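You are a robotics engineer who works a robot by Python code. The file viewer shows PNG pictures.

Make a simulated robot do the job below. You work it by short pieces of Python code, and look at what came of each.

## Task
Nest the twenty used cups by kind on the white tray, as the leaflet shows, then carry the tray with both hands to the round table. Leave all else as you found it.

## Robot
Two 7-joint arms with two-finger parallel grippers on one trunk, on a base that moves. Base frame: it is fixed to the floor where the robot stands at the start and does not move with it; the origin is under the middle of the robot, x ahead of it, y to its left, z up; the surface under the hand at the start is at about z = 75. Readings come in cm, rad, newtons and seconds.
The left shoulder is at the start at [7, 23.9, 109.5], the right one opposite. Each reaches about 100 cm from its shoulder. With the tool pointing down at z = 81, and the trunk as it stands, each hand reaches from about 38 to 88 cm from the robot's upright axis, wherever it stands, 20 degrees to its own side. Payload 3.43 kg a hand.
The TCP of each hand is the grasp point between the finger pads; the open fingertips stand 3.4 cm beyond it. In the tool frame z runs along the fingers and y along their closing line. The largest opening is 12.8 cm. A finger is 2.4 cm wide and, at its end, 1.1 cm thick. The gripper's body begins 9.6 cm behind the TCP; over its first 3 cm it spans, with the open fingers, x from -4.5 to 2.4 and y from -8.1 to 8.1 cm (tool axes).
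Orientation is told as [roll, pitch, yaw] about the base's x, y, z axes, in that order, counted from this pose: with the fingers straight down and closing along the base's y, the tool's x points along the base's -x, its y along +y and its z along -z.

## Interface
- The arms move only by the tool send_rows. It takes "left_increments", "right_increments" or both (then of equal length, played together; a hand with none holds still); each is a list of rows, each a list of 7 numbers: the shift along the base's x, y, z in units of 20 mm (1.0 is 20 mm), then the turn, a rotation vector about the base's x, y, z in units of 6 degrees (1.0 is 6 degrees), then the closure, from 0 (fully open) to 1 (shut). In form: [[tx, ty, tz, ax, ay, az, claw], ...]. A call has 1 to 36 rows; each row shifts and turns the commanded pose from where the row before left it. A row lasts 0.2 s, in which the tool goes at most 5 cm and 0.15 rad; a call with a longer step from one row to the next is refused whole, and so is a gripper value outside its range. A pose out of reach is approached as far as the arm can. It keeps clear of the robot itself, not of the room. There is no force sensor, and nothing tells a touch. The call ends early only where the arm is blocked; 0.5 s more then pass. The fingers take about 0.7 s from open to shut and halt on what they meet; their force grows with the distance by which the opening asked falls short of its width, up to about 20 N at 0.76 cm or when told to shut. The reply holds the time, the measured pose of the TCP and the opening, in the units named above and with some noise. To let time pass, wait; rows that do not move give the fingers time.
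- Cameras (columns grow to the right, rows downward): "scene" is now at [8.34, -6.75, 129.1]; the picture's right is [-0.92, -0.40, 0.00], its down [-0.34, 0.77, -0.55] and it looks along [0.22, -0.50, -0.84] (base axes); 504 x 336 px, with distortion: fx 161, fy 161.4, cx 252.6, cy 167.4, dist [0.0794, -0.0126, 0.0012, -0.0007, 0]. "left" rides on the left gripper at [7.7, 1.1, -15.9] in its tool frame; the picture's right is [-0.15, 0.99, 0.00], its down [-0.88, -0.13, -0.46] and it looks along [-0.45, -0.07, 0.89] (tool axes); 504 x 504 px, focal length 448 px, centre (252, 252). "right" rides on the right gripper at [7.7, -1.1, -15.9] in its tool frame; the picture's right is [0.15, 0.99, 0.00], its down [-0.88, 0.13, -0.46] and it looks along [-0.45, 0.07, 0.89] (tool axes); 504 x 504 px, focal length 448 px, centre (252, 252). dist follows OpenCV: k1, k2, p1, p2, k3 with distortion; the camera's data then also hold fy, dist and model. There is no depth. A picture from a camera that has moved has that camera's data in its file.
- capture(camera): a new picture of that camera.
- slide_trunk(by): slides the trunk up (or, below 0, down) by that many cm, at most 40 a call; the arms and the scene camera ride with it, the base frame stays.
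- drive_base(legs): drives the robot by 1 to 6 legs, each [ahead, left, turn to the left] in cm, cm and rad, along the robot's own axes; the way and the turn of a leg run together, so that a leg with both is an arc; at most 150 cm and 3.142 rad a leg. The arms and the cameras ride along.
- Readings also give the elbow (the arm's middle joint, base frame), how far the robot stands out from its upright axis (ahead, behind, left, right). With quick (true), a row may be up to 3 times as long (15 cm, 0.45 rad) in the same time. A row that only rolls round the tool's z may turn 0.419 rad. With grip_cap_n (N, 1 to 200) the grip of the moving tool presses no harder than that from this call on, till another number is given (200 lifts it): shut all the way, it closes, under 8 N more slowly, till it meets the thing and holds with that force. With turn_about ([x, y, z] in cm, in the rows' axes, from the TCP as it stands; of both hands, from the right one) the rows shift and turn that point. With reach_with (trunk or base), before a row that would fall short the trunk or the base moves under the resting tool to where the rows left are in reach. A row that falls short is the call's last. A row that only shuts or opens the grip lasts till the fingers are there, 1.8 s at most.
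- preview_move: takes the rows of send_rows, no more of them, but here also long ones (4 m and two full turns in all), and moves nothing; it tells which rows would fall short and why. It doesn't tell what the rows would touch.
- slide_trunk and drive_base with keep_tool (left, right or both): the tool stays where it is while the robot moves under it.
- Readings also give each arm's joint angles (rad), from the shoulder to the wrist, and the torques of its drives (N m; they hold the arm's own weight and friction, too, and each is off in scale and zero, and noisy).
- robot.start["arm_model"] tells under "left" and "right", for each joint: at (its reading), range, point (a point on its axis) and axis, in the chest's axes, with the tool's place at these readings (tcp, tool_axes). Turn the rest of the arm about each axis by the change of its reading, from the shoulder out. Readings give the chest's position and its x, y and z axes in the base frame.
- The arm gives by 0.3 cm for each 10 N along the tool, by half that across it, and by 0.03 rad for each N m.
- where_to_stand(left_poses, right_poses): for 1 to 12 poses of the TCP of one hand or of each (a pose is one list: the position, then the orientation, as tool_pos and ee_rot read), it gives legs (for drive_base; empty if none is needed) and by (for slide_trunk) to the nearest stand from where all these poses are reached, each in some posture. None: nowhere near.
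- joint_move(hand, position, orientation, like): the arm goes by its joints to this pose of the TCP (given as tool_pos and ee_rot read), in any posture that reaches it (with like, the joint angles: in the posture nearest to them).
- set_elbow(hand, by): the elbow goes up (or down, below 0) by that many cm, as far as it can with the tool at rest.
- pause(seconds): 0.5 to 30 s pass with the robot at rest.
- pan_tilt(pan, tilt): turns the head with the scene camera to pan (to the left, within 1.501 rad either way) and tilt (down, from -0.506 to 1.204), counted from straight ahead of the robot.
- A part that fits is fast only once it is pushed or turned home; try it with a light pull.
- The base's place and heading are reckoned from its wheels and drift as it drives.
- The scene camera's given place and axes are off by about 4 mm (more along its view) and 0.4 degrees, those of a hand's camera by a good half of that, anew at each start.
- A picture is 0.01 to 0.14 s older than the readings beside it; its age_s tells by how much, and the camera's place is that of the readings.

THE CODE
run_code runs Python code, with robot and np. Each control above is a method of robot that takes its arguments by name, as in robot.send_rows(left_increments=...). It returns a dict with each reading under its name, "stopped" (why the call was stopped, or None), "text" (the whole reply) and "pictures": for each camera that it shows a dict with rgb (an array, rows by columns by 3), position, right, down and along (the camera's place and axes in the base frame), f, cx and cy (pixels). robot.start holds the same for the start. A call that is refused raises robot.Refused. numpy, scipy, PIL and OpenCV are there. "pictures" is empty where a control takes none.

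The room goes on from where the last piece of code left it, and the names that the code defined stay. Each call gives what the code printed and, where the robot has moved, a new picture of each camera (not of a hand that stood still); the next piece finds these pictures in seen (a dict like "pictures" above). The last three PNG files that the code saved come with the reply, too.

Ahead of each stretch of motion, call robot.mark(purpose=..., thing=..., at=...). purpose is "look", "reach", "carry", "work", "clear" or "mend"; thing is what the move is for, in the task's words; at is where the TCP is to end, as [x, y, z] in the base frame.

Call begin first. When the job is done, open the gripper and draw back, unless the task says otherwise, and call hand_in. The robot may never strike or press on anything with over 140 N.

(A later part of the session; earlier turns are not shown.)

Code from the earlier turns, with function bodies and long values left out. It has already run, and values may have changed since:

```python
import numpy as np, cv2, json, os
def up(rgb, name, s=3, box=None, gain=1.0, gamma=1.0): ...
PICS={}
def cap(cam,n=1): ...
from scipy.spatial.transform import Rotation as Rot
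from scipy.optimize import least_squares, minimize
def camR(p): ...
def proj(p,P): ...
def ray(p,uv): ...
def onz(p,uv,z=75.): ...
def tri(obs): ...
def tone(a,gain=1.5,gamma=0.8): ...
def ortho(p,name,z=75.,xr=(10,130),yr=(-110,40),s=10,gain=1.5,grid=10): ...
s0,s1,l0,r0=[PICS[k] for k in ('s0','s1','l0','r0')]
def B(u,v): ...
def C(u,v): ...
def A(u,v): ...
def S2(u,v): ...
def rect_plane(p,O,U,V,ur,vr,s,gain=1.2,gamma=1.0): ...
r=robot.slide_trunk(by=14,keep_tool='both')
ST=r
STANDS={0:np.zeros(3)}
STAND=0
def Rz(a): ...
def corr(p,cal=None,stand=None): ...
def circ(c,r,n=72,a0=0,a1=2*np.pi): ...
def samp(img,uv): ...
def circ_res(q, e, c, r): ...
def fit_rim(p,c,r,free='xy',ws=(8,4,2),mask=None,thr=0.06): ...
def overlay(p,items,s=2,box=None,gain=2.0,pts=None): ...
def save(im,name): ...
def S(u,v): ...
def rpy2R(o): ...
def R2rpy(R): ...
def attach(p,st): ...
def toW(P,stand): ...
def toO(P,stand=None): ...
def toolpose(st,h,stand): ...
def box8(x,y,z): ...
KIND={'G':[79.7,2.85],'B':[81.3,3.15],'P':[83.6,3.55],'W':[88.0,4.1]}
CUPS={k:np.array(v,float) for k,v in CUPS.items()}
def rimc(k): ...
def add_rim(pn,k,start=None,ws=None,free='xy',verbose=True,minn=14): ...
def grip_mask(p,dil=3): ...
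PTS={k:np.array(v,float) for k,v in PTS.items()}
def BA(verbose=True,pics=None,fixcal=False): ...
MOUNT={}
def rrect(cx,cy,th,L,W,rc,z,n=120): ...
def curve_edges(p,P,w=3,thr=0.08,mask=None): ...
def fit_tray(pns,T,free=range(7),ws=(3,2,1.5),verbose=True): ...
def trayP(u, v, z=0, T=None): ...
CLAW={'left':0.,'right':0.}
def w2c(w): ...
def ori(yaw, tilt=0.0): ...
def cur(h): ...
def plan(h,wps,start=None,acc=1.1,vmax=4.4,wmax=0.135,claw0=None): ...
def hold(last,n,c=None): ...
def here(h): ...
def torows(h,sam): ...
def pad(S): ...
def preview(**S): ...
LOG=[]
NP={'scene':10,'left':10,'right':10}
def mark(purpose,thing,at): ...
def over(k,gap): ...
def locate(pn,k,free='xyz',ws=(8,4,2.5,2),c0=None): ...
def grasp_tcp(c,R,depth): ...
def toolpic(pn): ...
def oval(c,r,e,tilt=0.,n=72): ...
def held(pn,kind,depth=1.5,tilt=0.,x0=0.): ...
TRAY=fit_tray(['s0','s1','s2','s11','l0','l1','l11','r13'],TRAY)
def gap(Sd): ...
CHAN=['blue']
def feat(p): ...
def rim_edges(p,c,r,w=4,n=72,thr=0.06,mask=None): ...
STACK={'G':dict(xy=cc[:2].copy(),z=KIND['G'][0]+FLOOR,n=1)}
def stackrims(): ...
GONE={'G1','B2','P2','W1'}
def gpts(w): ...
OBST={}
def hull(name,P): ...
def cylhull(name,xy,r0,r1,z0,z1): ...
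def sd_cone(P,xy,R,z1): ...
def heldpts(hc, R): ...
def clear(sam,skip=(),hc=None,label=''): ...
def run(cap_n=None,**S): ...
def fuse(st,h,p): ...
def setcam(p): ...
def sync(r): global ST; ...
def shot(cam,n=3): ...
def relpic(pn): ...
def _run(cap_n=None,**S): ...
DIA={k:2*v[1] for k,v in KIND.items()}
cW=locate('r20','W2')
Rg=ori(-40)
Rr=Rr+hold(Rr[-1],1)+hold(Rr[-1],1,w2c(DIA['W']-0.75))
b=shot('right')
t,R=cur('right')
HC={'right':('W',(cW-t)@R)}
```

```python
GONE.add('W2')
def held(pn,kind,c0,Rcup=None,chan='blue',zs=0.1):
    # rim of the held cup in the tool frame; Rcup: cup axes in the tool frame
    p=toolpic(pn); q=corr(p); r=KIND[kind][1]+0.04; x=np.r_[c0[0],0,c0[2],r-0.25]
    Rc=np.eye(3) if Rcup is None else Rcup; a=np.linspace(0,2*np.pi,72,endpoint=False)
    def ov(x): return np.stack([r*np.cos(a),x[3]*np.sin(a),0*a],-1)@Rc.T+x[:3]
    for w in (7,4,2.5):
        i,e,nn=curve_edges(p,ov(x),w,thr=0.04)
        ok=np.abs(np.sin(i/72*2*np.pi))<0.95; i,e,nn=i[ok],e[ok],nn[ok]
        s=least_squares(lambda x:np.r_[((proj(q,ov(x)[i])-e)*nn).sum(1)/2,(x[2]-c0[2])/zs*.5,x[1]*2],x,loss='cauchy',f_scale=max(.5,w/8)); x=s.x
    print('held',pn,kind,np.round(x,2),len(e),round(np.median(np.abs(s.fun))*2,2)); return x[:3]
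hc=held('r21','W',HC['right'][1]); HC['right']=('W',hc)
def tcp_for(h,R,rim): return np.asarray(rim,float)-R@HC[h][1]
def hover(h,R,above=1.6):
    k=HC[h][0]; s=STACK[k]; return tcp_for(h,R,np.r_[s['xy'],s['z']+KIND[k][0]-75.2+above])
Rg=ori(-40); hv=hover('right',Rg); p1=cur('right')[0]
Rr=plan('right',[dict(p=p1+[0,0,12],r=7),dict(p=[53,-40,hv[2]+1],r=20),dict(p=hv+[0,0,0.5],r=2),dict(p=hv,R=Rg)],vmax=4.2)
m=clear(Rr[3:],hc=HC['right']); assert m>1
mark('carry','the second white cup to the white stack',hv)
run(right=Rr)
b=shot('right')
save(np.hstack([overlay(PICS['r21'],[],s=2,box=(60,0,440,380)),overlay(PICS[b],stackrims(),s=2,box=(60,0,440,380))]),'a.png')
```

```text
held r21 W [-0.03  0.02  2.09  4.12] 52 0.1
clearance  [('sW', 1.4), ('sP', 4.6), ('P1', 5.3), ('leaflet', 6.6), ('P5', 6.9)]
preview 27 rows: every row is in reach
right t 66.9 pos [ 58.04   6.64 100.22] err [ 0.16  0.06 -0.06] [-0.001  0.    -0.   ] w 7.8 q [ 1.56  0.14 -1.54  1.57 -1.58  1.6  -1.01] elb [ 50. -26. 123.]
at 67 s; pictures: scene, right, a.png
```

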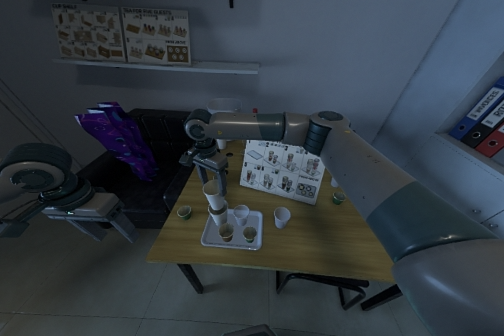

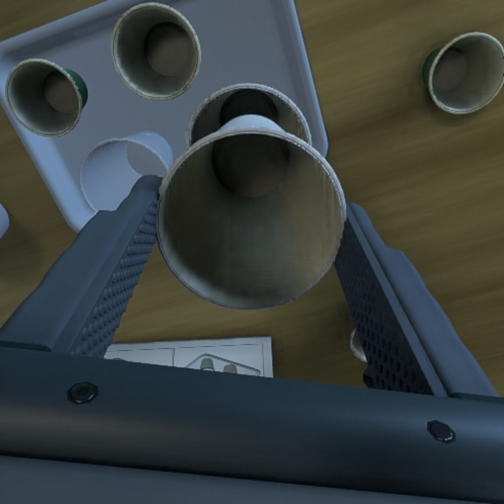

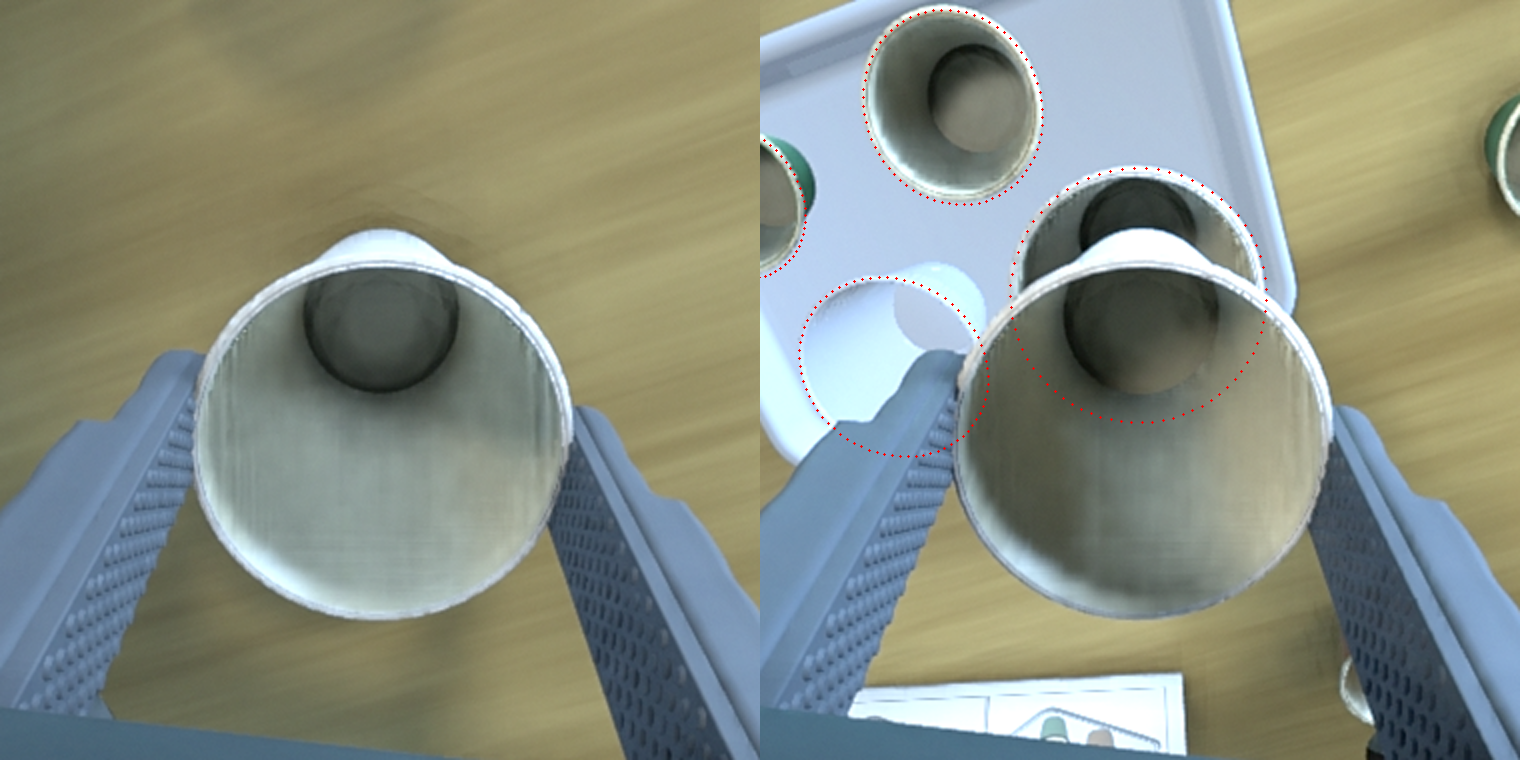

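```python
def feat(p):
    a=p['rgb'].astype(float)
    if CHAN[0]=='blue': return np.log(a[...,2]+8)
    if CHAN[0]=='red': return np.log(a[...,0]+8)
    if CHAN[0]=='warm': return 1.5*(np.log(a[...,0]+a[...,1]+16)-np.log(2*a[...,2]+16))
    if CHAN[0]=='dark': return -np.log(a[...,2]+8)
def held_mask(pn):
    p=PICS[pn]; h=p['cam']; m=grip_mask(p,2)
    if HC.get(h):
        t,R=toolpose(p['st'],h,p['stand']); uv=proj(corr(p),t+heldpts(HC[h],R))
        mm=np.zeros_like(m); cv2.fillConvexPoly(mm,cv2.convexHull(uv.astype(np.int32)),1); m|=cv2.dilate(mm,np.ones((13,13),np.uint8))
    return m
def see_stack(pn,k,free='xy',chan='red',ws=(5,3,2),z=None,thr=0.025):
    s=STACK[k]; c=np.r_[s['xy'],s['z'] if z is None else z]; CHAN[0]=chan
    try: c2,r2,e,sd=fit_rim(PICS[pn],c,KIND[k][1]+0.02,free=free,ws=ws,mask=held_mask(pn),thr=thr)
    finally: CHAN[0]='blue'
    print('stack',pn,k,np.round(c2,2),'d',np.round(c2-c,2),len(e),round(sd,2)); return c2
for k in 'WBGP': see_stack('r22',k)
c2=see_stack('r22','W')
if np.linalg.norm(c2[:2]-STACK['W']['xy'])<0.3: STACK['W']['xy']=(c2[:2]+STACK['W']['xy'])/2
def insert(h,R,rise,xy=None):
    k=HC[h][0]; s=STACK[k]; pl=tcp_for(h,R,np.r_[s['xy'] if xy is None else xy,s['z']+rise]); p0=cur(h)[0]
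    wps=[dict(p=pl+[0,0,2.2],v=2.4,r=0),dict(p=pl,R=R,v=0.8)]
    if p0[2]-pl[2]>6: wps=[dict(p=np.r_[pl[:2],p0[2]-2.5],v=2.4,r=1,R=R)]+wps
    else: wps[0]['R']=R
    return plan(h,wps)
Rr=insert('right',Rg,1.75); Rr=Rr+hold(Rr[-1],1)
mark('carry','the second white cup into the white stack',Rr[-1][0])
Rr=Rr+hold(Rr[-1],1,w2c(DIA['W']+1.2))
run(right=Rr); HC['right']=None
b,c=shot('right'),shot('scene',6)
c2=see_stack(b,'W',free='xyz',chan='blue',z=STACK['W']['z']+1.2,ws=(8,4,2))
save(overlay(PICS[b],stackrims()+[circ(c2,KIND['W'][1])],s=2,box=(0,0,504,380)),'a.png')
save(overlay(PICS[c],[],s=12,box=(190,180,280,255),gain=1.6),'b.png')
```

```text
stack r22 W [57.84  6.53 86.09] d [-0.08 -0.05  0.  ] 30 0.27
stack r22 B [49.57  3.92 81.05] d [-0.15  0.04  0.  ] 68 0.31
stack r22 G [47.56 -5.6  79.88] d [-0.19  0.07  0.  ] 33 0.36
stack r22 P [55.82 -2.95 83.44] d [-0.04  0.05  0.  ] 33 0.3
stack r22 W [57.84  6.53 86.09] d [-0.08 -0.05  0.  ] 30 0.27
preview 11 rows: every row is in reach
right t 69.4 pos [57.69  6.57 90.03] err [-0.16  0.01  0.1 ] [-0.004 -0.005  0.001] w 9.71 q [ 1.43  0.13 -1.63  1.56 -1.72  1.49 -1.01] elb [ 49. -26. 117.]
stack r23 W [57.95  6.47 87.31] d [ 0.07 -0.08  0.02] 48 0.38
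at 69 s; pictures: scene, right, a.png, b.png
```

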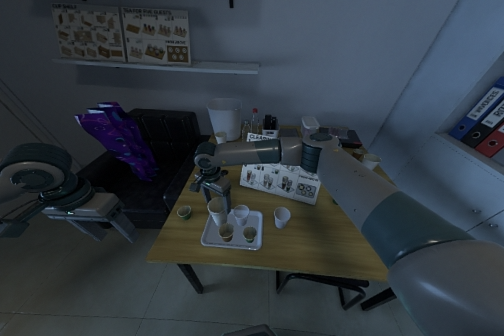

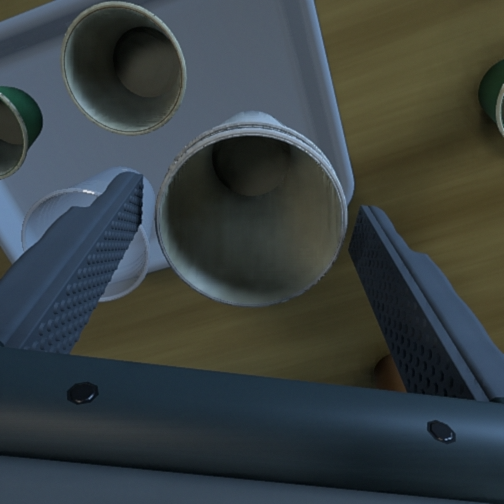

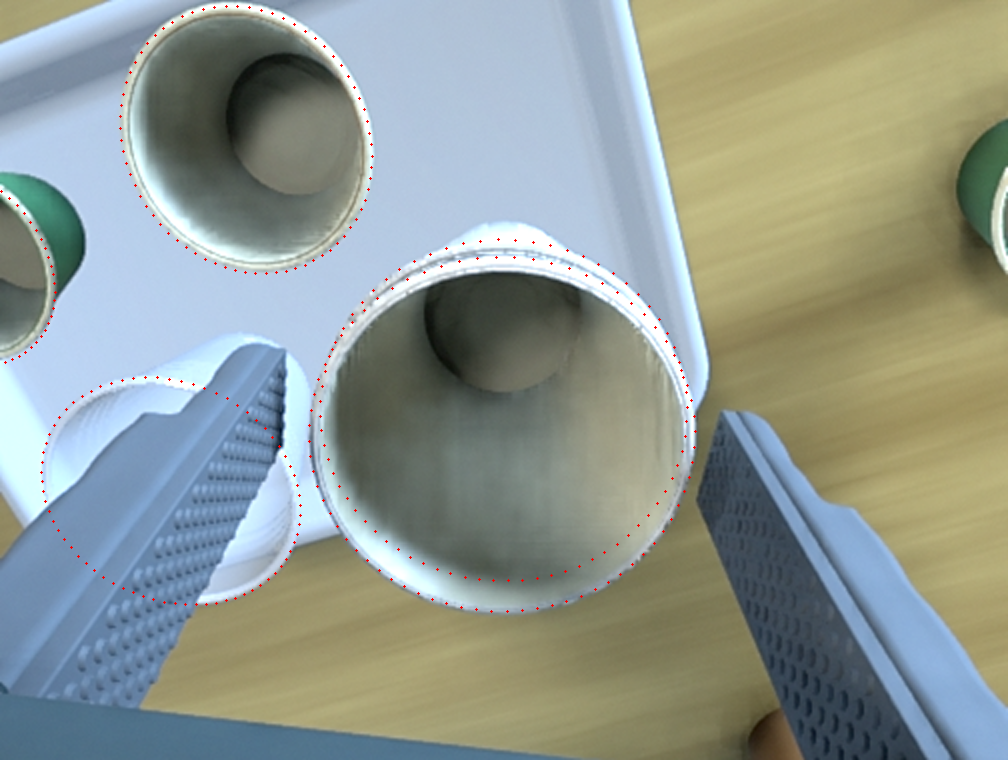

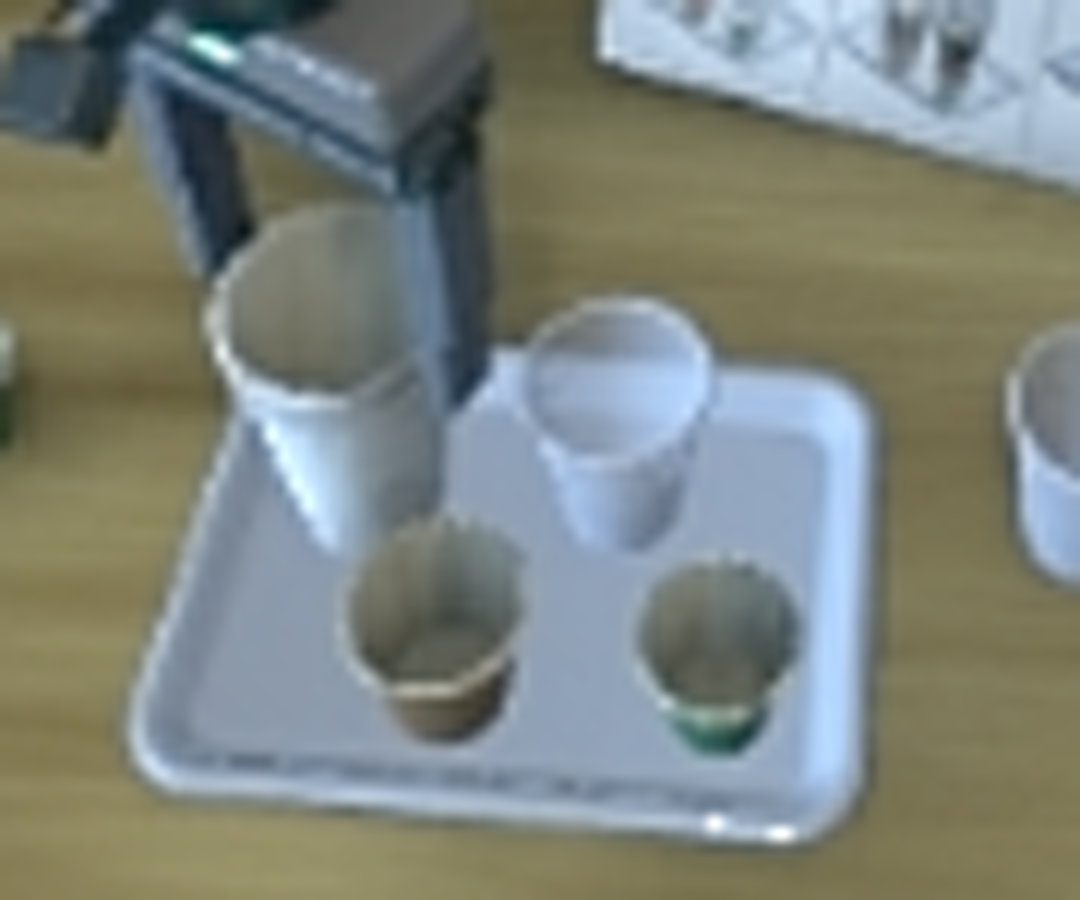

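```python
STACK['W'].update(z=87.3,n=2,xy=np.array([57.9,6.52]))
im1=cv2.resize(tone(s1['rgb'][230:336,250:504],2.5,0.7),None,fx=6,fy=6,interpolation=cv2.INTER_CUBIC)
im2=cv2.resize(tone(PICS['s11']['rgb'][230:336,250:504],2.5,0.7),None,fx=6,fy=6,interpolation=cv2.INTER_CUBIC)
save(np.vstack([im1,im2])[:,:1500],'a.png')
AM=robot.start['arm_model']
def fk(h,q):
    m=AM[h]; T=np.eye(4); pts=[]; axs=[]
    for i in range(7):
        a=np.array(m['axis'][i]); a=a/np.linalg.norm(a); p=np.array(m['point'][i])
        pts.append(T[:3,:3]@p+T[:3,3]); axs.append(T[:3,:3]@a)
        Ri=Rot.from_rotvec(a*(q[i]-m['at'][i])).as_matrix(); Ti=np.eye(4); Ti[:3,:3]=Ri; Ti[:3,3]=p-Ri@p; T=T@Ti
    return T[:3,:3]@np.array(m['tcp'])+T[:3,3], T[:3,:3]@np.array(m['tool_axes']).T, np.array(pts), np.array(axs)
def chest_now():
    return toW(ST['chest position'],STAND), Rz(STANDS[STAND][2])@np.array(ST['chest axes']).T
def chest_at(x,y,hd,z=123.4): return np.array([x,y,z])+Rz(hd)@[0.44,0,0], Rz(hd)@np.array(robot.start['chest axes']).T
def ik(h,p,R,ch,q0=None,dz=3.):
    cp,cR=ch; pl=(np.asarray(p)-cp)@cR; Rl=cR.T@R; q0=np.array(ST[h+'_joint angles'] if q0 is None else q0); rg=np.array(AM[h]['range'])
    def f(q):
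        t,Q,pts,_=fk(h,q); return np.r_[(t-pl),20*Rot.from_matrix(Q@Rl.T).as_rotvec(),0.01*(pts[3][2]-pts[5][2]-dz),0.02*(q-q0)]
    s=least_squares(f,np.clip(q0,rg[:,0]+.011,rg[:,1]-.011),bounds=(rg[:,0]+.01,rg[:,1]-.01),max_nfev=60)
    t,Q,pts,_=fk(h,s.x); return s.x,np.linalg.norm(s.fun[:6]),pts@cR.T+cp
for h in('left','right'):
    t,Q,pts,_=fk(h,ST[h+'_joint angles']); cp,cR=chest_now(); print(h,np.round(cp+cR@t-cur(h)[0],2),np.round(cp+cR@pts[3]))
q=np.array(ST['right_joint angles']);
for e in(0.035,0.2,0.3,0.4,0.5,0.6,0.8): q[3]=e; pts=fk('right',q)[2]; print(e,round(np.linalg.norm(pts[5]-pts[1]),1),end='; ')
```

```text
left [-0.31  0.03  0.18] [ 27.  62. 119.]
right [-0.23  0.03  0.3 ] [ 50. -26. 117.]
0.035 76.6; 0.2 76.8; 0.3 76.6; 0.4 76.3; 0.5 75.8; 0.6 75.1; 0.8 73.1;
at 69 s; pictures: a.png
```

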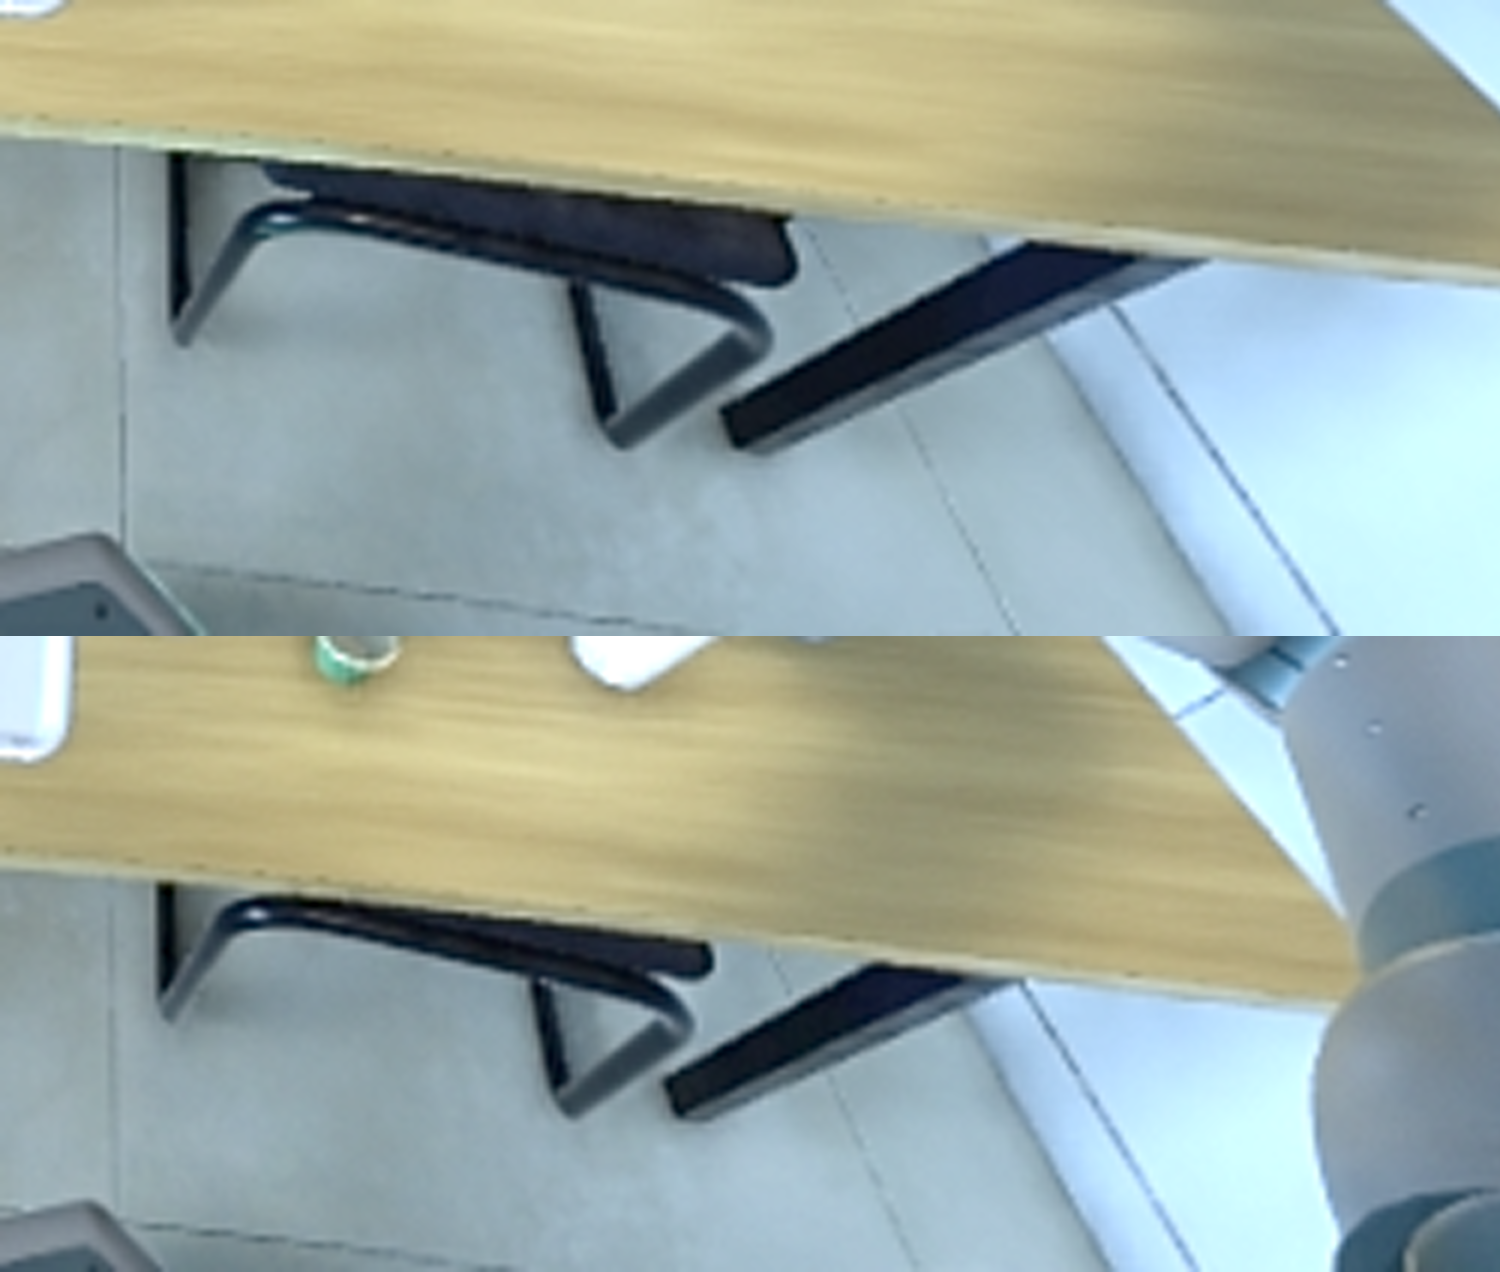

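```python
DA=np.radians(-12.5)
def toD(P): P=np.asarray(P,float); return np.r_[P[:2]@Rz(DA)[:2,:2],P[2:]]
def frD(P): P=np.asarray(P,float); return np.r_[Rz(DA)[:2,:2]@P[:2],P[2:]]
c1,c11=corr(s1),corr(PICS['s11'])
def E1(u,v): return np.array([u/6+250,v/6+230])
def E2(u,v): return np.array([u/6+250,(v-636)/6+230])
for nm,a,b in[('chairL foot',(183,348),(169,1025)),('chairR foot',(624,450),(573,1118)),('leg',(742,450),(682,1116)),('cab',(1240,634),(1112,1268))]:
    print(nm,np.round(toD(onz(c1,E1(*a),0)),1),np.round(toD(onz(c11,E2(*b),0)),1))
for nm,a,b in[('chair barL',(262,222),(243,915)),('chair barR',(760,345),(682,1028))]:
    print(nm,np.round(toD(tri([(c1,E1(*a)),(c11,E2(*b))])[0]),1),[np.round(toD(onz(c1,E1(*a),z)),1) for z in(30,40)])
print('desk edge',[np.round(toD(onz(c1,E1(*a),75.2)),1) for a in[(0,115),(1500,265)]],[np.round(toD(onz(c1,E1(*a),75.2)),1) for a in[(1390,0),(1500,115)]],np.round(toD(PTS['corner']),1))
c0=corr(s0)
rt=np.array([(1230,385),(1185,410),(1168,470),(1190,545),(1225,600),(1300,358),(1400,362),(1500,380)])/3
for z in(45,60,75):
    P=onz(c0,rt,z); s=least_squares(lambda x:np.linalg.norm(P[:,:2]-x[:2],axis=1)-x[2],[-60,-66,33]); print('round table if z',z,np.round(s.x,1),np.round(toD(s.x[:2]),1))
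def tilted_tcp(c,R,depth=1.3): return np.asarray(c)-R[:,2]*(3.4-depth)
def try_stand(xD,yD,psi,tasks,z=123.4,h='right'):
    xy=frD([xD,yD]); ch=chest_at(*xy,np.radians(psi)+DA,z)
    sh=ch[0]+ch[1]@np.array(AM[h]['point'][1])
    print('stand',xD,yD,psi,'shoulder D',np.round(toD(sh),1))
    for nm,c in tasks:
        d=c[:2]-sh[:2]; az=np.degrees(np.arctan2(d[1],d[0]))
        for tl in range(0,70,5):
            R=ori(az,tl); wr=tilted_tcp(c,R)-R[:,2]*23.6
            if np.linalg.norm(wr-sh)<74.8: break
        print('  ',nm,'az',round(az),'dist',round(np.linalg.norm(d),1),'tilt',tl)
T=[(k,rimc(k)[0]) for k in('W3','W4','B3','P4','P5','P1','G3')]+[('s'+k,np.r_[s['xy'],s['z']]) for k,s in STACK.items()]
try_stand(9,-30,45,T); try_stand(9,-33,60,T); try_stand(9,-36,30,T)
```

```text
chairL foot [ 47.2 -15.3   0. ] [ 46.9 -15.2   0. ]
chairR foot [ 43.1 -59.    0. ] [ 43.  -58.9   0. ]
leg [ 44.3 -70.7   0. ] [ 44.4 -70.7   0. ]
cab [  36. -108.    0.] [  37.2 -107.5    0. ]
chair barL [ 49.1 -19.4  30.6] [array([ 49.3, -19.3,  30. ]), array([ 45.9, -17.3,  40. ])]
chair barR [ 42.9 -55.9  35.1] [array([ 44.4, -59. ,  30. ]), array([ 41.4, -53. ,  40. ])]
desk edge [array([37.6,  3.6, 75.2]), array([ 37.8, -67.5,  75.2])] [array([ 51.7, -75.3,  75.2]), array([ 45.3, -74.6,  75.2])] [37.6 43.6 75.2]
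round table if z 45 [-100.8  -98.2   55. ] [ -77.1 -117.7]
round table if z 60 [-81.1 -81.8  45.1] [-61.5 -97.4]
round table if z 75 [-61.5 -65.4  35.2] [-45.9 -77.1]
stand 9 -30 45 shoulder D [ 30.8 -41.8 123.4]
   W3 az -31 dist 69.0 tilt 0
   W4 az -16 dist 78.9 tilt 15
   B3 az -28 dist 83.1 tilt 25
   P4 az -13 dist 52.6 tilt 0
   P5 az -37 dist 31.4 tilt 0
   P1 az 41 dist 41.4 tilt 0
   G3 az -8 dist 40.2 tilt 0
   sG az 57 dist 49.7 tilt 0
   sB az 61 dist 58.9 tilt 0
   sP az 52 dist 56.5 tilt 0
   sW az 56 dist 65.4 tilt 0
stand 9 -33 60 shoulder D [ 33.1 -38.8 123.4]
   W3 az -34 dist 67.8 tilt 0
   W4 az -18 dist 76.9 tilt 10
   B3 az -30 dist 81.7 tilt 25
   P4 az -16 dist 50.4 tilt 0
   P5 az -44 dist 30.8 tilt 0
   P1 az 41 dist 37.6 tilt 0
   G3 az -13 dist 37.8 tilt 0
   sG az 59 dist 46.0 tilt 0
   sB az 62 dist 55.3 tilt 0
   sP az 53 dist 52.8 tilt 0
   sW az 57 dist 61.8 tilt 0
stand 9 -36 30 shoulder D [ 27.  -53.1 123.4]
   W3 az -21 dist 70.1 tilt 0
   W4 az -8 dist 82.9 tilt 25
   B3 az -20 dist 84.6 tilt 30
   P4 az -2 dist 57.5 tilt 0
   P5 az -16 dist 32.3 tilt 0
   P1 az 45 dist 52.8 tilt 0
   G3 az 5 dist 46.1 tilt 0
   sG az 58 dist 61.5 tilt 0
   sB az 60 dist 70.7 tilt 0
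   sP az 53 dist 68.3 tilt 0
   sW az 56 dist 77.3 tilt 10
at 69 s; pictures: none, as the robot has not moved
```

```python
up(s0['rgb'],'a.png',7,box=(320,100,504,280),gain=1.5,gamma=0.8)
for uv in [(1090,560),(1175,515),(1160,583),(1135,550),(1035,522)]:
    print(uv,[np.round(toD(onz(c0,np.array(uv)/3,z)),1) for z in(0,30,60)])
```

```text
(1090, 560) [array([ -30.9, -113.2,    0. ]), array([-21.4, -87.9,  30. ]), array([-12. , -62.6,  60. ])]
(1175, 515) [array([ -46. , -143.1,    0. ]), array([ -33. , -110.8,   30. ]), array([-20. , -78.5,  60. ])]
(1160, 583) [array([ -47.7, -117.1,    0. ]), array([-34.3, -90.9,  30. ]), array([-20.9, -64.7,  60. ])]
(1135, 550) [array([ -39.9, -123.9,    0. ]), array([-28.3, -96.1,  30. ]), array([-16.8, -68.3,  60. ])]
(1035, 522) [array([ -14.5, -116.6,    0. ]), array([ -8.8, -90.5,  30. ]), array([ -3.2, -64.4,  60. ])]
at 69 s; pictures: a.png
```

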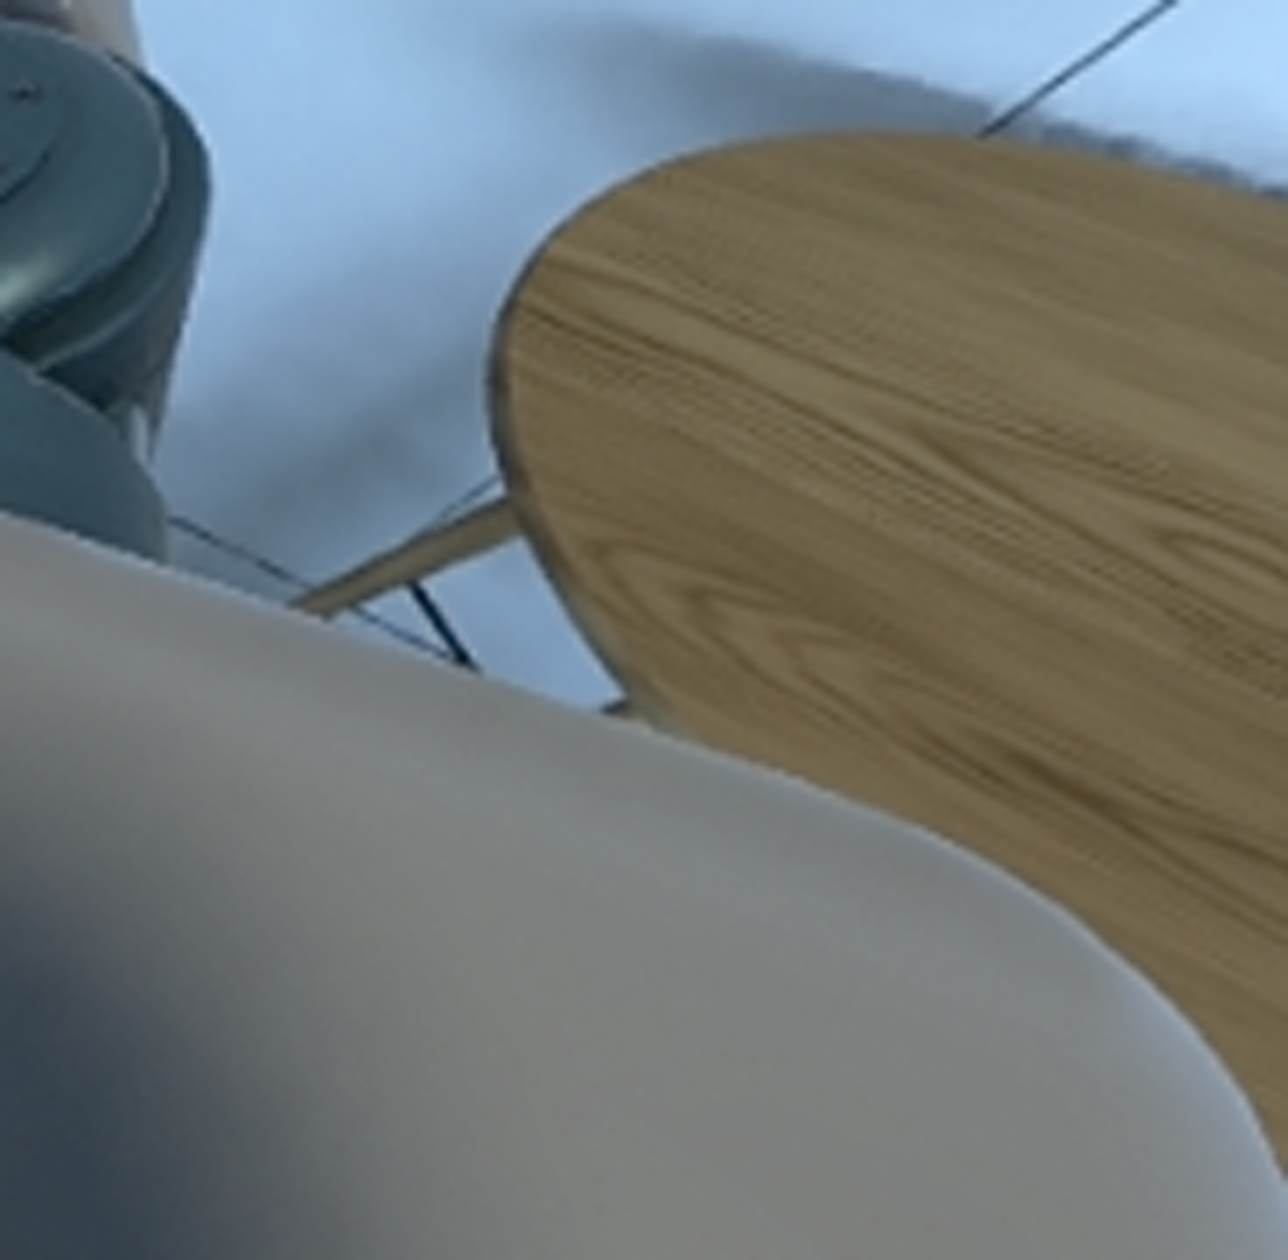

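```python
def base_world():
    x,y,hd=ST['robot x, y, heading']; return toW([x,y,0],STAND)[:2], hd+STANDS[STAND][2]
def leg_to(xy,hd):
    b,h0=base_world(); d=(np.array(xy)-b)@Rz(h0)[:2,:2]; th=(hd-h0+np.pi)%(2*np.pi)-np.pi
    if abs(th)>1e-4: d=(Rz(-th/2)[:2,:2]@d)*(th/2)/np.sin(th/2)
    return [float(d[0]),float(d[1]),float(th)]
def drive(legs,**kw):
    global STAND
    r=robot.drive_base(legs=legs,**kw); LOG.append(r['text'])
    n=max(STANDS)+1; STANDS[n]=STANDS[STAND].copy(); STAND=n; sync(r)
    b,h0=base_world(); print('t',r['time_s'],'stopped',r['stopped'],'base D',np.round(toD(b),1),'psi',round(np.degrees(h0-DA),1),'odo',r['robot x, y, heading'],'stands out',r['stands out'])
    extra=[l for l in r['text'].split('\n') if l.split(':')[0] not in r]
    if extra: print(extra)
    return r
def look(pan,tilt):
    r=robot.pan_tilt(pan=pan,tilt=tilt); sync(r); return r
p0=cur('right')[0]
Rr=plan('right',[dict(p=p0+[0,0,6],r=4),dict(p=p0+[-1,-5,11])])
assert clear(Rr,skip=('sW',))>1
mark('clear','the white stack',Rr[-1][0])
run(right=Rr)
lg=leg_to(frD([10.5,-29]),np.radians(45)+DA); print(lg)
mark('reach','the white cups at the far right',over('W3',4))
drive([lg])
look(-0.6,0.75)
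c=shot('scene',10); b=shot('right')
save(overlay(PICS[c],[circ(*rimc(k),n=24) for k in CUPS if k not in GONE]+stackrims(),s=4,box=(60,60,440,300),gain=1.6),'a.png')
save(overlay(PICS[b],stackrims()+[rrect(*TRAY)],s=2),'b.png')
```

```text
clearance  [('sP', 3.7), ('sB', 5.9), ('sG', 9.9), ('G2', 11.2), ('desk', 11.9)]
preview 7 rows: every row is in reach
right t 71.6 pos [ 56.75   1.42 101.01] err [ 0.06 -0.15 -0.02] [-0.    -0.002  0.001] w 9.71 q [ 1.57  0.26 -1.53  1.72 -1.57  1.61 -0.98] elb [ 49. -32. 124.]
[-4.8281132228431645, -30.870700395100528, 0.5682320068981572]
t 74.2 stopped None base D [ 10.3 -29.1] psi 44.9 odo [3.76, -30.66, 0.566] stands out [62.7, 29.9, 69.5, 37.6]
at 75 s; pictures: scene, right, left, a.png, b.png
```

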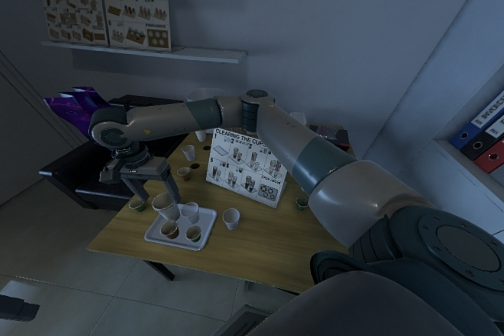

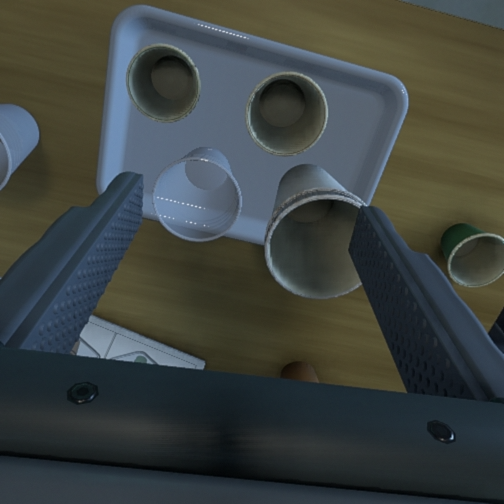

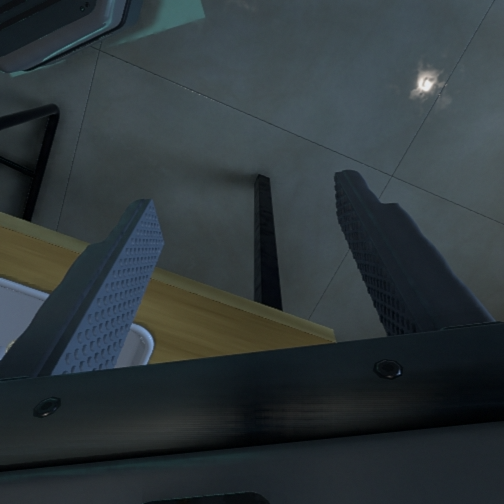

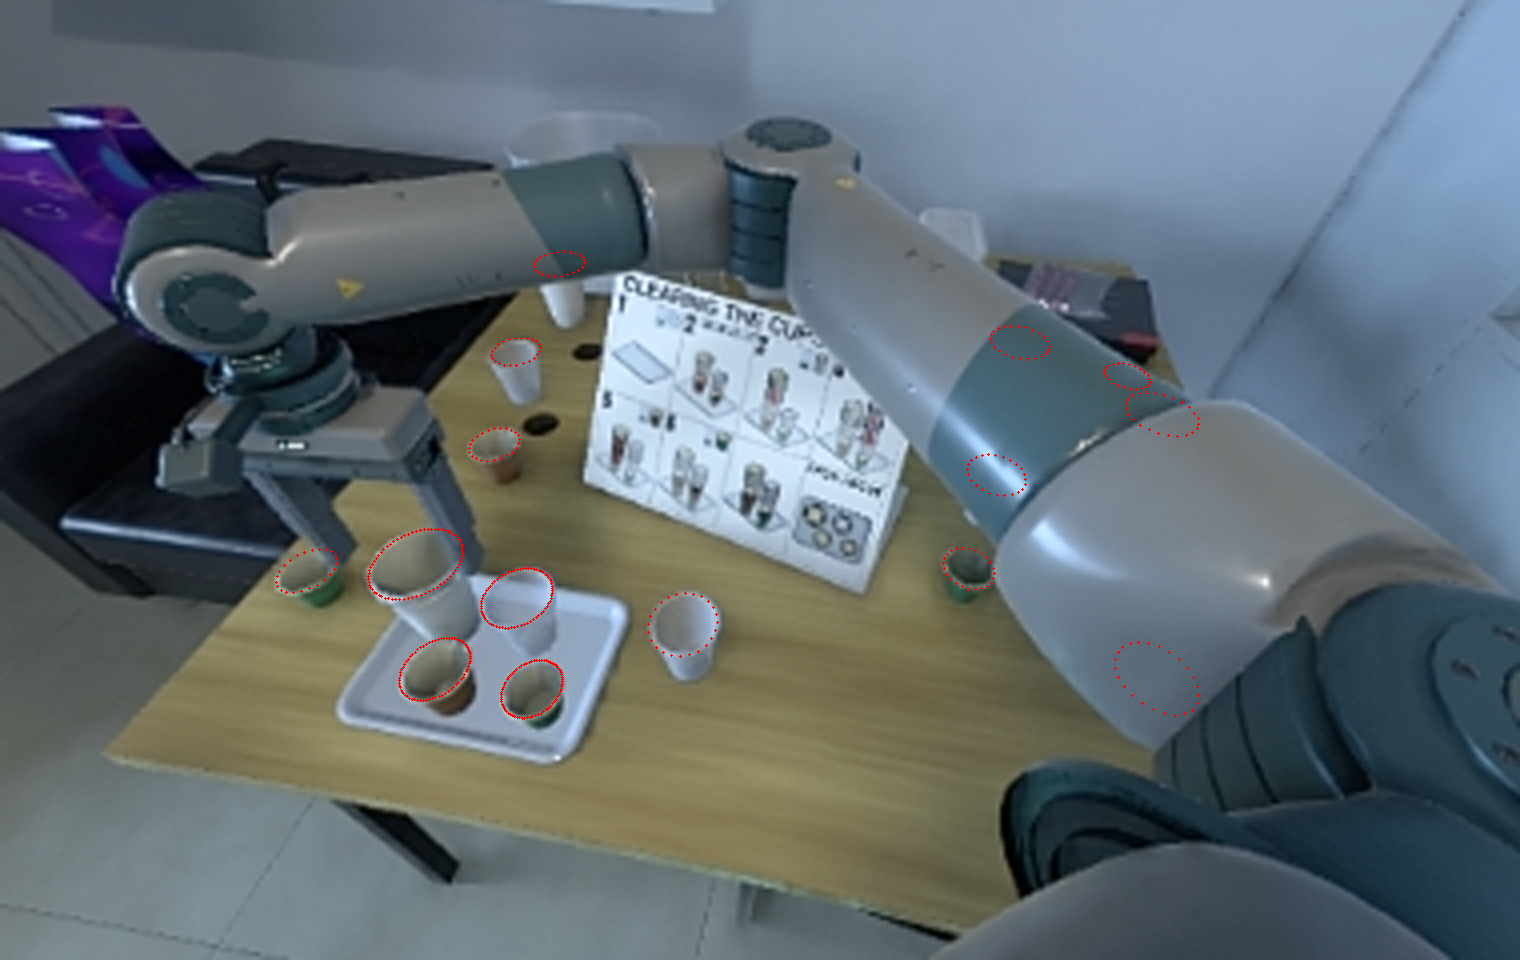

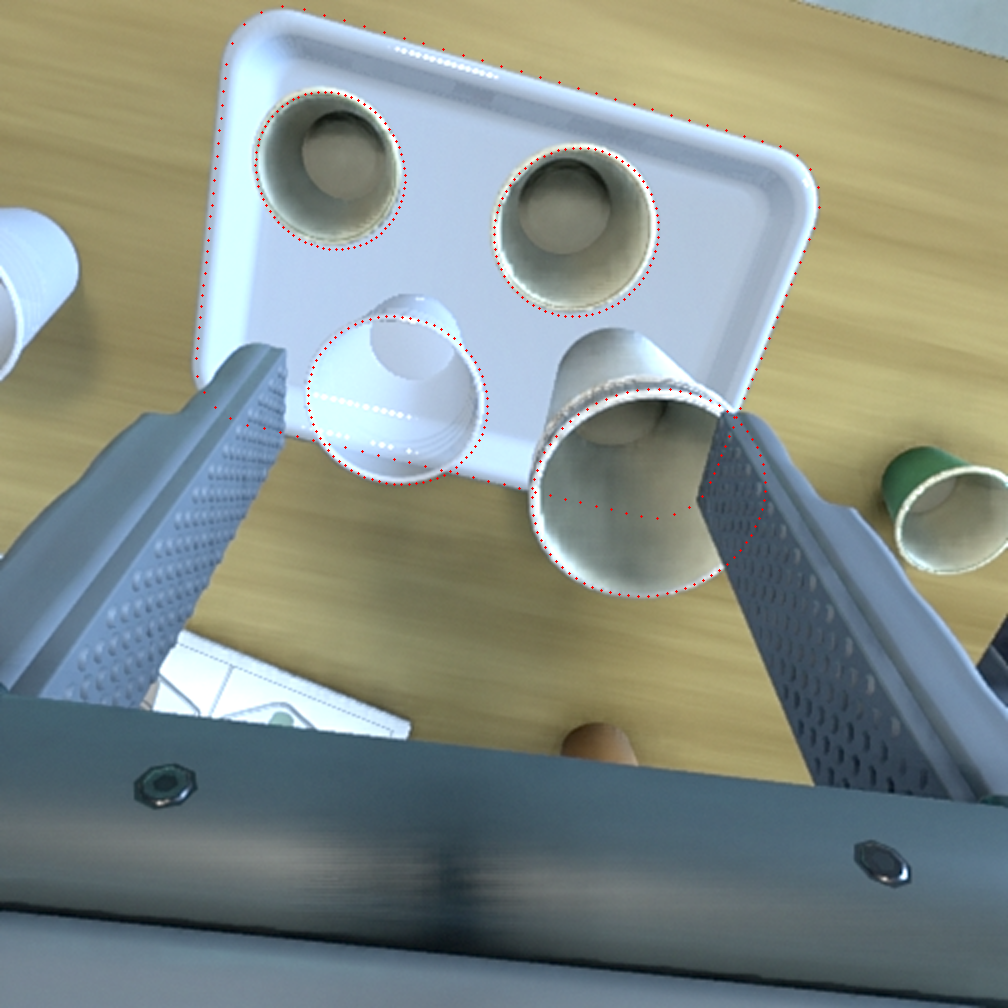

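```python
for k in 'BGP': c2=see_stack(b,k)
see_stack(b,'W',chan='blue',free='xyz')
def seg_sd(P,n): E=OBST[n]; return (P@E[:,:3].T+E[:,3]).max(1)
def armcheck(h,sam,step=3,dz=3.):
    q=np.array(ST[h+'_joint angles']); ch=chest_now(); worst=0; cl=99; Q=[]
    for p,R,c in sam[::step]+[sam[-1]]:
        q,e,pts=ik(h,p,R,ch,q,dz); worst=max(worst,e); Q.append(q)
        P=np.vstack([np.linspace(pts[3],pts[5],8),np.linspace(pts[1],pts[3],8)])
        for n in OBST: cl=min(cl,(seg_sd(P,n)-np.r_[np.linspace(7,5.5,8),[7.5]*8]).min())
    Q=np.array(Q); print('arm',h,'ik err',round(worst,2),'arm clearance',round(cl,1),'qmin',np.round(Q.min(0),2),'qmax',np.round(Q.max(0),2)); return cl
Rg=ori(-38)
Rr=plan('right',[dict(p=[56,-44,100],r=16,R=ori(-25)),dict(p=over('W3',4.0)+[-3,4,3],r=5),dict(p=over('W3',4.0),R=Rg,c=w2c(11.4))])
m=clear(Rr); armcheck('right',Rr); assert m>2
mark('reach','the third white cup',Rr[-1][0])
run(right=Rr)
b,c=shot('right'),shot('scene',6)
cW=locate(b,'W3',ws=(16,8,4,2.5,2)); CUPS['W3']=cW[:2].copy()
save(overlay(PICS[b],[circ(cW,KIND['W'][1])]+[circ(*rimc(k)) for k in CUPS if k not in GONE],s=2),'a.png')
```

```text
stack r24 B [49.55  3.77 81.05] d [-0.17 -0.11  0.  ] 65 0.25
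stack r24 G [47.56 -5.83 79.88] d [-0.19 -0.16  0.  ] 38 0.41
stack r24 P [55.8  -3.11 83.44] d [-0.06 -0.11  0.  ] 63 0.35
stack r24 W [57.82  6.44 87.54] d [-0.08 -0.08  0.24] 47 0.29
clearance  [('leaflet', 3.6), ('W3', 4.1), ('sW', 10.2), ('P4', 10.6), ('W4', 10.9)]
arm right ik err 0.0 arm clearance 7.8 qmin [ 1.43  0.27 -2.56  1.11 -1.59  1.42 -2.4 ] qmax [ 2.41  1.75 -1.5   2.39 -1.49  1.51 -0.84]
preview 25 rows: every row is in reach
right t 81.9 pos [ 80.35 -82.57  92.93] err [-0.03  0.02 -0.16] [0.005 0.003 0.004] w 11.41 q [ 1.34  1.61 -1.56  1.14 -1.47  1.38 -2.39] elb [ 47. -83. 123.]
locate r25 W3 [ 80.39 -82.32  85.68] d [ 0.01  0.27 -0.01] 72 0.25
at 82 s; pictures: scene, right, a.png
```

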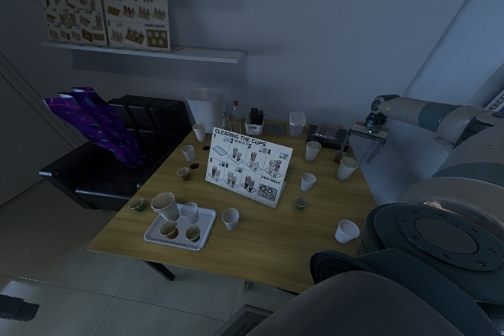

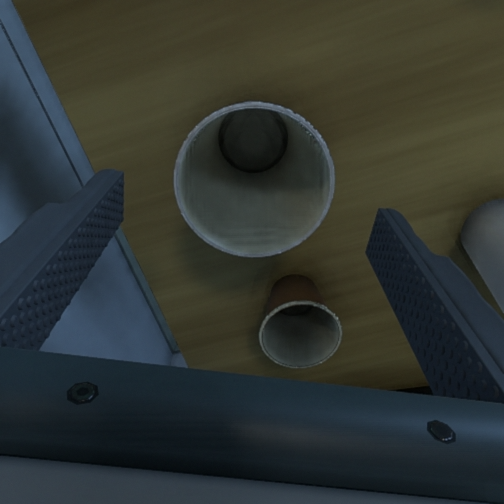

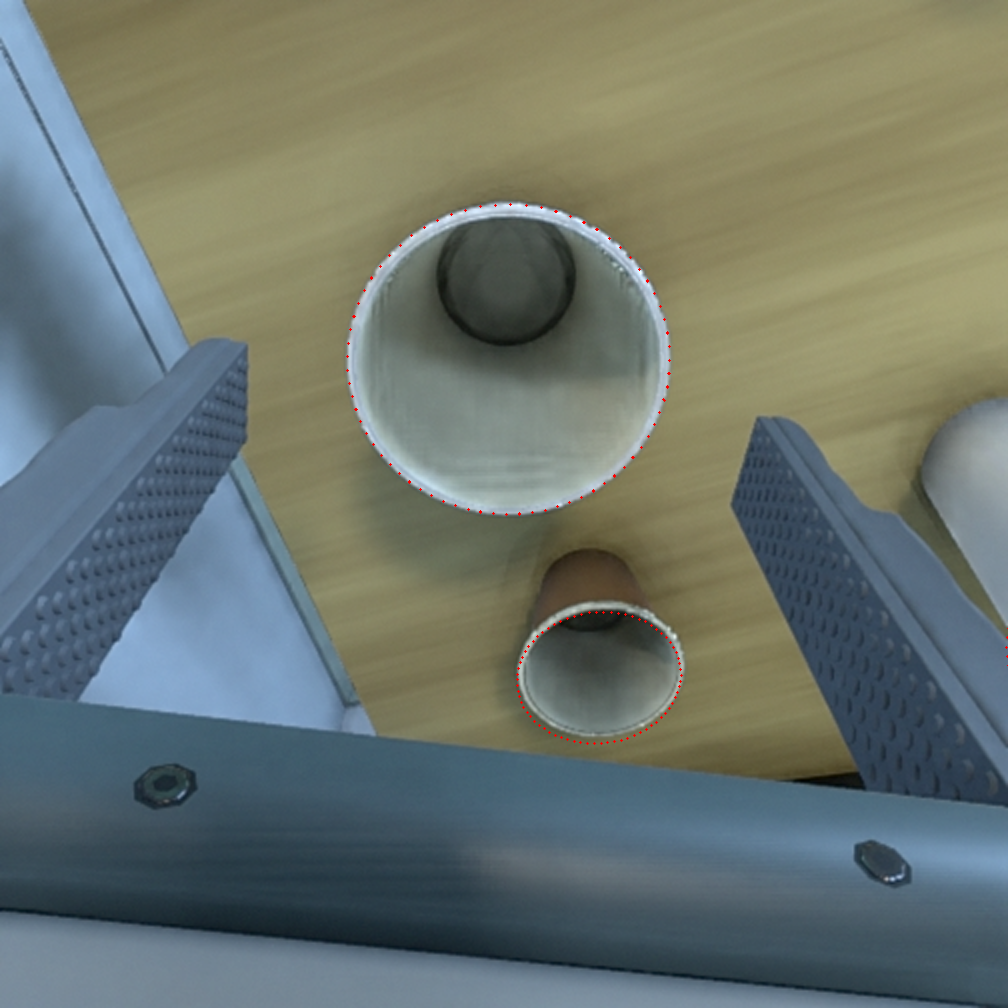

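```python
c3=locate('r25','B3',free='xy'); CUPS['B3']=c3[:2].copy()
STACK['B']['xy']=np.array([49.6,3.85]); STACK['G']['xy']=np.array([47.6,-5.72]); STACK['P']['xy']=np.array([55.82,-3.04]); STACK['W']['xy']=np.array([57.85,6.47]); STACK['W']['z']=87.4
SQ={'W':0.75,'P':0.8,'B':0.75,'G':0.75}
NAME={'W':'white','P':'plastic','B':'brown','G':'green'}
def pick_plan(h,k,c,R,depth=1.3,lat=0.):
    tcp=np.asarray(c)-R@np.array([lat,0,3.4-depth]); p0=cur(h)[0]
    wps=[dict(p=tcp,R=R,v=2.2)]
    if np.linalg.norm((p0-tcp)[:2])>0.6: wps=[dict(p=np.r_[tcp[:2],tcp[2]+0.55*(p0[2]-tcp[2])],R=R,v=2.2,r=1.5)]+wps
    s=plan(h,wps); return s+hold(s[-1],1)
def after_pick(h,k,c):
    pn=shot(h); t,R=cur(h); c0=(c-t)@R; GONE.add(k)
    Rcup=R.T@ori(np.degrees(np.arctan2(-R[0,1],R[1,1])))
    HC[h]=(k[0],held(pn,k[0],c0,Rcup)); print('from pre-grasp',np.round(c0,2)); PICKPIC[h]=pn; return pn
PICKPIC={}
def pick(h,k,c,R,depth=1.3,lat=0.):
    s=pick_plan(h,k,c,R,depth,lat); assert clear(s,label='pick')>0.5
    s=s+hold(s[-1],1,w2c(DIA[k[0]]-SQ[k[0]]))
    mark('reach','a used %s cup'%NAME[k[0]],s[-1][0]); run(cap_n=2,**{h:s}); return after_pick(h,k,c)
def carry_plan(h,R,vias,lift=None,above=1.6,vmax=4.2):
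    hv=hover(h,R,above); p1=cur(h)[0]; lift=hv[2]-p1[2] if lift is None else lift
    wps=[dict(p=p1+[0,0,lift],r=min(7,lift*0.7))]+[dict(p=np.r_[v[:2],hv[2]+0.8] if len(v)==2 else v,r=16) for v in vias]+[dict(p=hv+[0,0,0.6],r=2),dict(p=hv,R=R)]
    return plan(h,wps,vmax=vmax)
def hover_look(h,chan='red'):
    pn=shot(h); k=HC[h][0]; c2=see_stack(pn,k,chan=chan)
    save(np.hstack([overlay(PICS[PICKPIC[h]],[],s=2,box=(60,0,440,380)),overlay(PICS[pn],stackrims(),s=2,box=(60,0,440,380))]),'a.png'); return pn,c2
pick('right','W3',cW,Rg)
Rp=ori(-15)
Rr=carry_plan('right',Rp,[(56,-46)],lift=11)
m=clear(Rr[4:],hc=HC['right']); armcheck('right',Rr); assert m>1
mark('carry','the third white cup to the white stack',Rr[-1][0])
run(right=Rr)
b,c2=hover_look('right')
```

```text
locate r25 B3 [ 94.19 -85.93  80.66] d [-0.3   0.24  0.  ] 63 0.25
clearance pick [('W3', 1.4), ('desk', 9.2), ('B3', 9.4), ('W4', 9.7), ('P4', 17.0)]
preview 7 rows: every row is in reach
right t 85.8 pos [ 80.44 -82.36  87.95] err [ 0.05 -0.04  0.16] [-0.001  0.001 -0.006] w 8.09 q [ 1.25  1.57 -1.62  1.11 -1.4   1.24 -2.4 ] elb [ 48. -82. 122.]
held r26 W [-0.    0.02  2.18  4.22] 55 0.11
from pre-grasp [0.07 0.   2.26]
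clearance  [('sW', 1.4), ('leaflet', 4.2), ('P4', 4.9), ('sP', 6.0), ('P1', 6.5)]
arm right ik err 0.0 arm clearance 10.8 qmin [ 0.56  0.16 -2.    1.09 -1.51  1.26 -2.4 ] qmax [ 2.03  1.77 -0.59  2.38 -1.41  1.51 -0.91]
preview 30 rows: every row is in reach
right t 93.0 pos [ 57.84   6.4  101.54] err [-0.   -0.05 -0.13] [-0.002 -0.004 -0.001] w 7.82 q [ 1.53  0.17 -1.44  1.38 -1.64  1.68 -1.11] elb [ 61. -28. 122.]
stack r27 W [57.88  6.45 87.4 ] d [ 0.03 -0.02  0.  ] 17 0.43
at 93 s; pictures: scene, right, a.png
```

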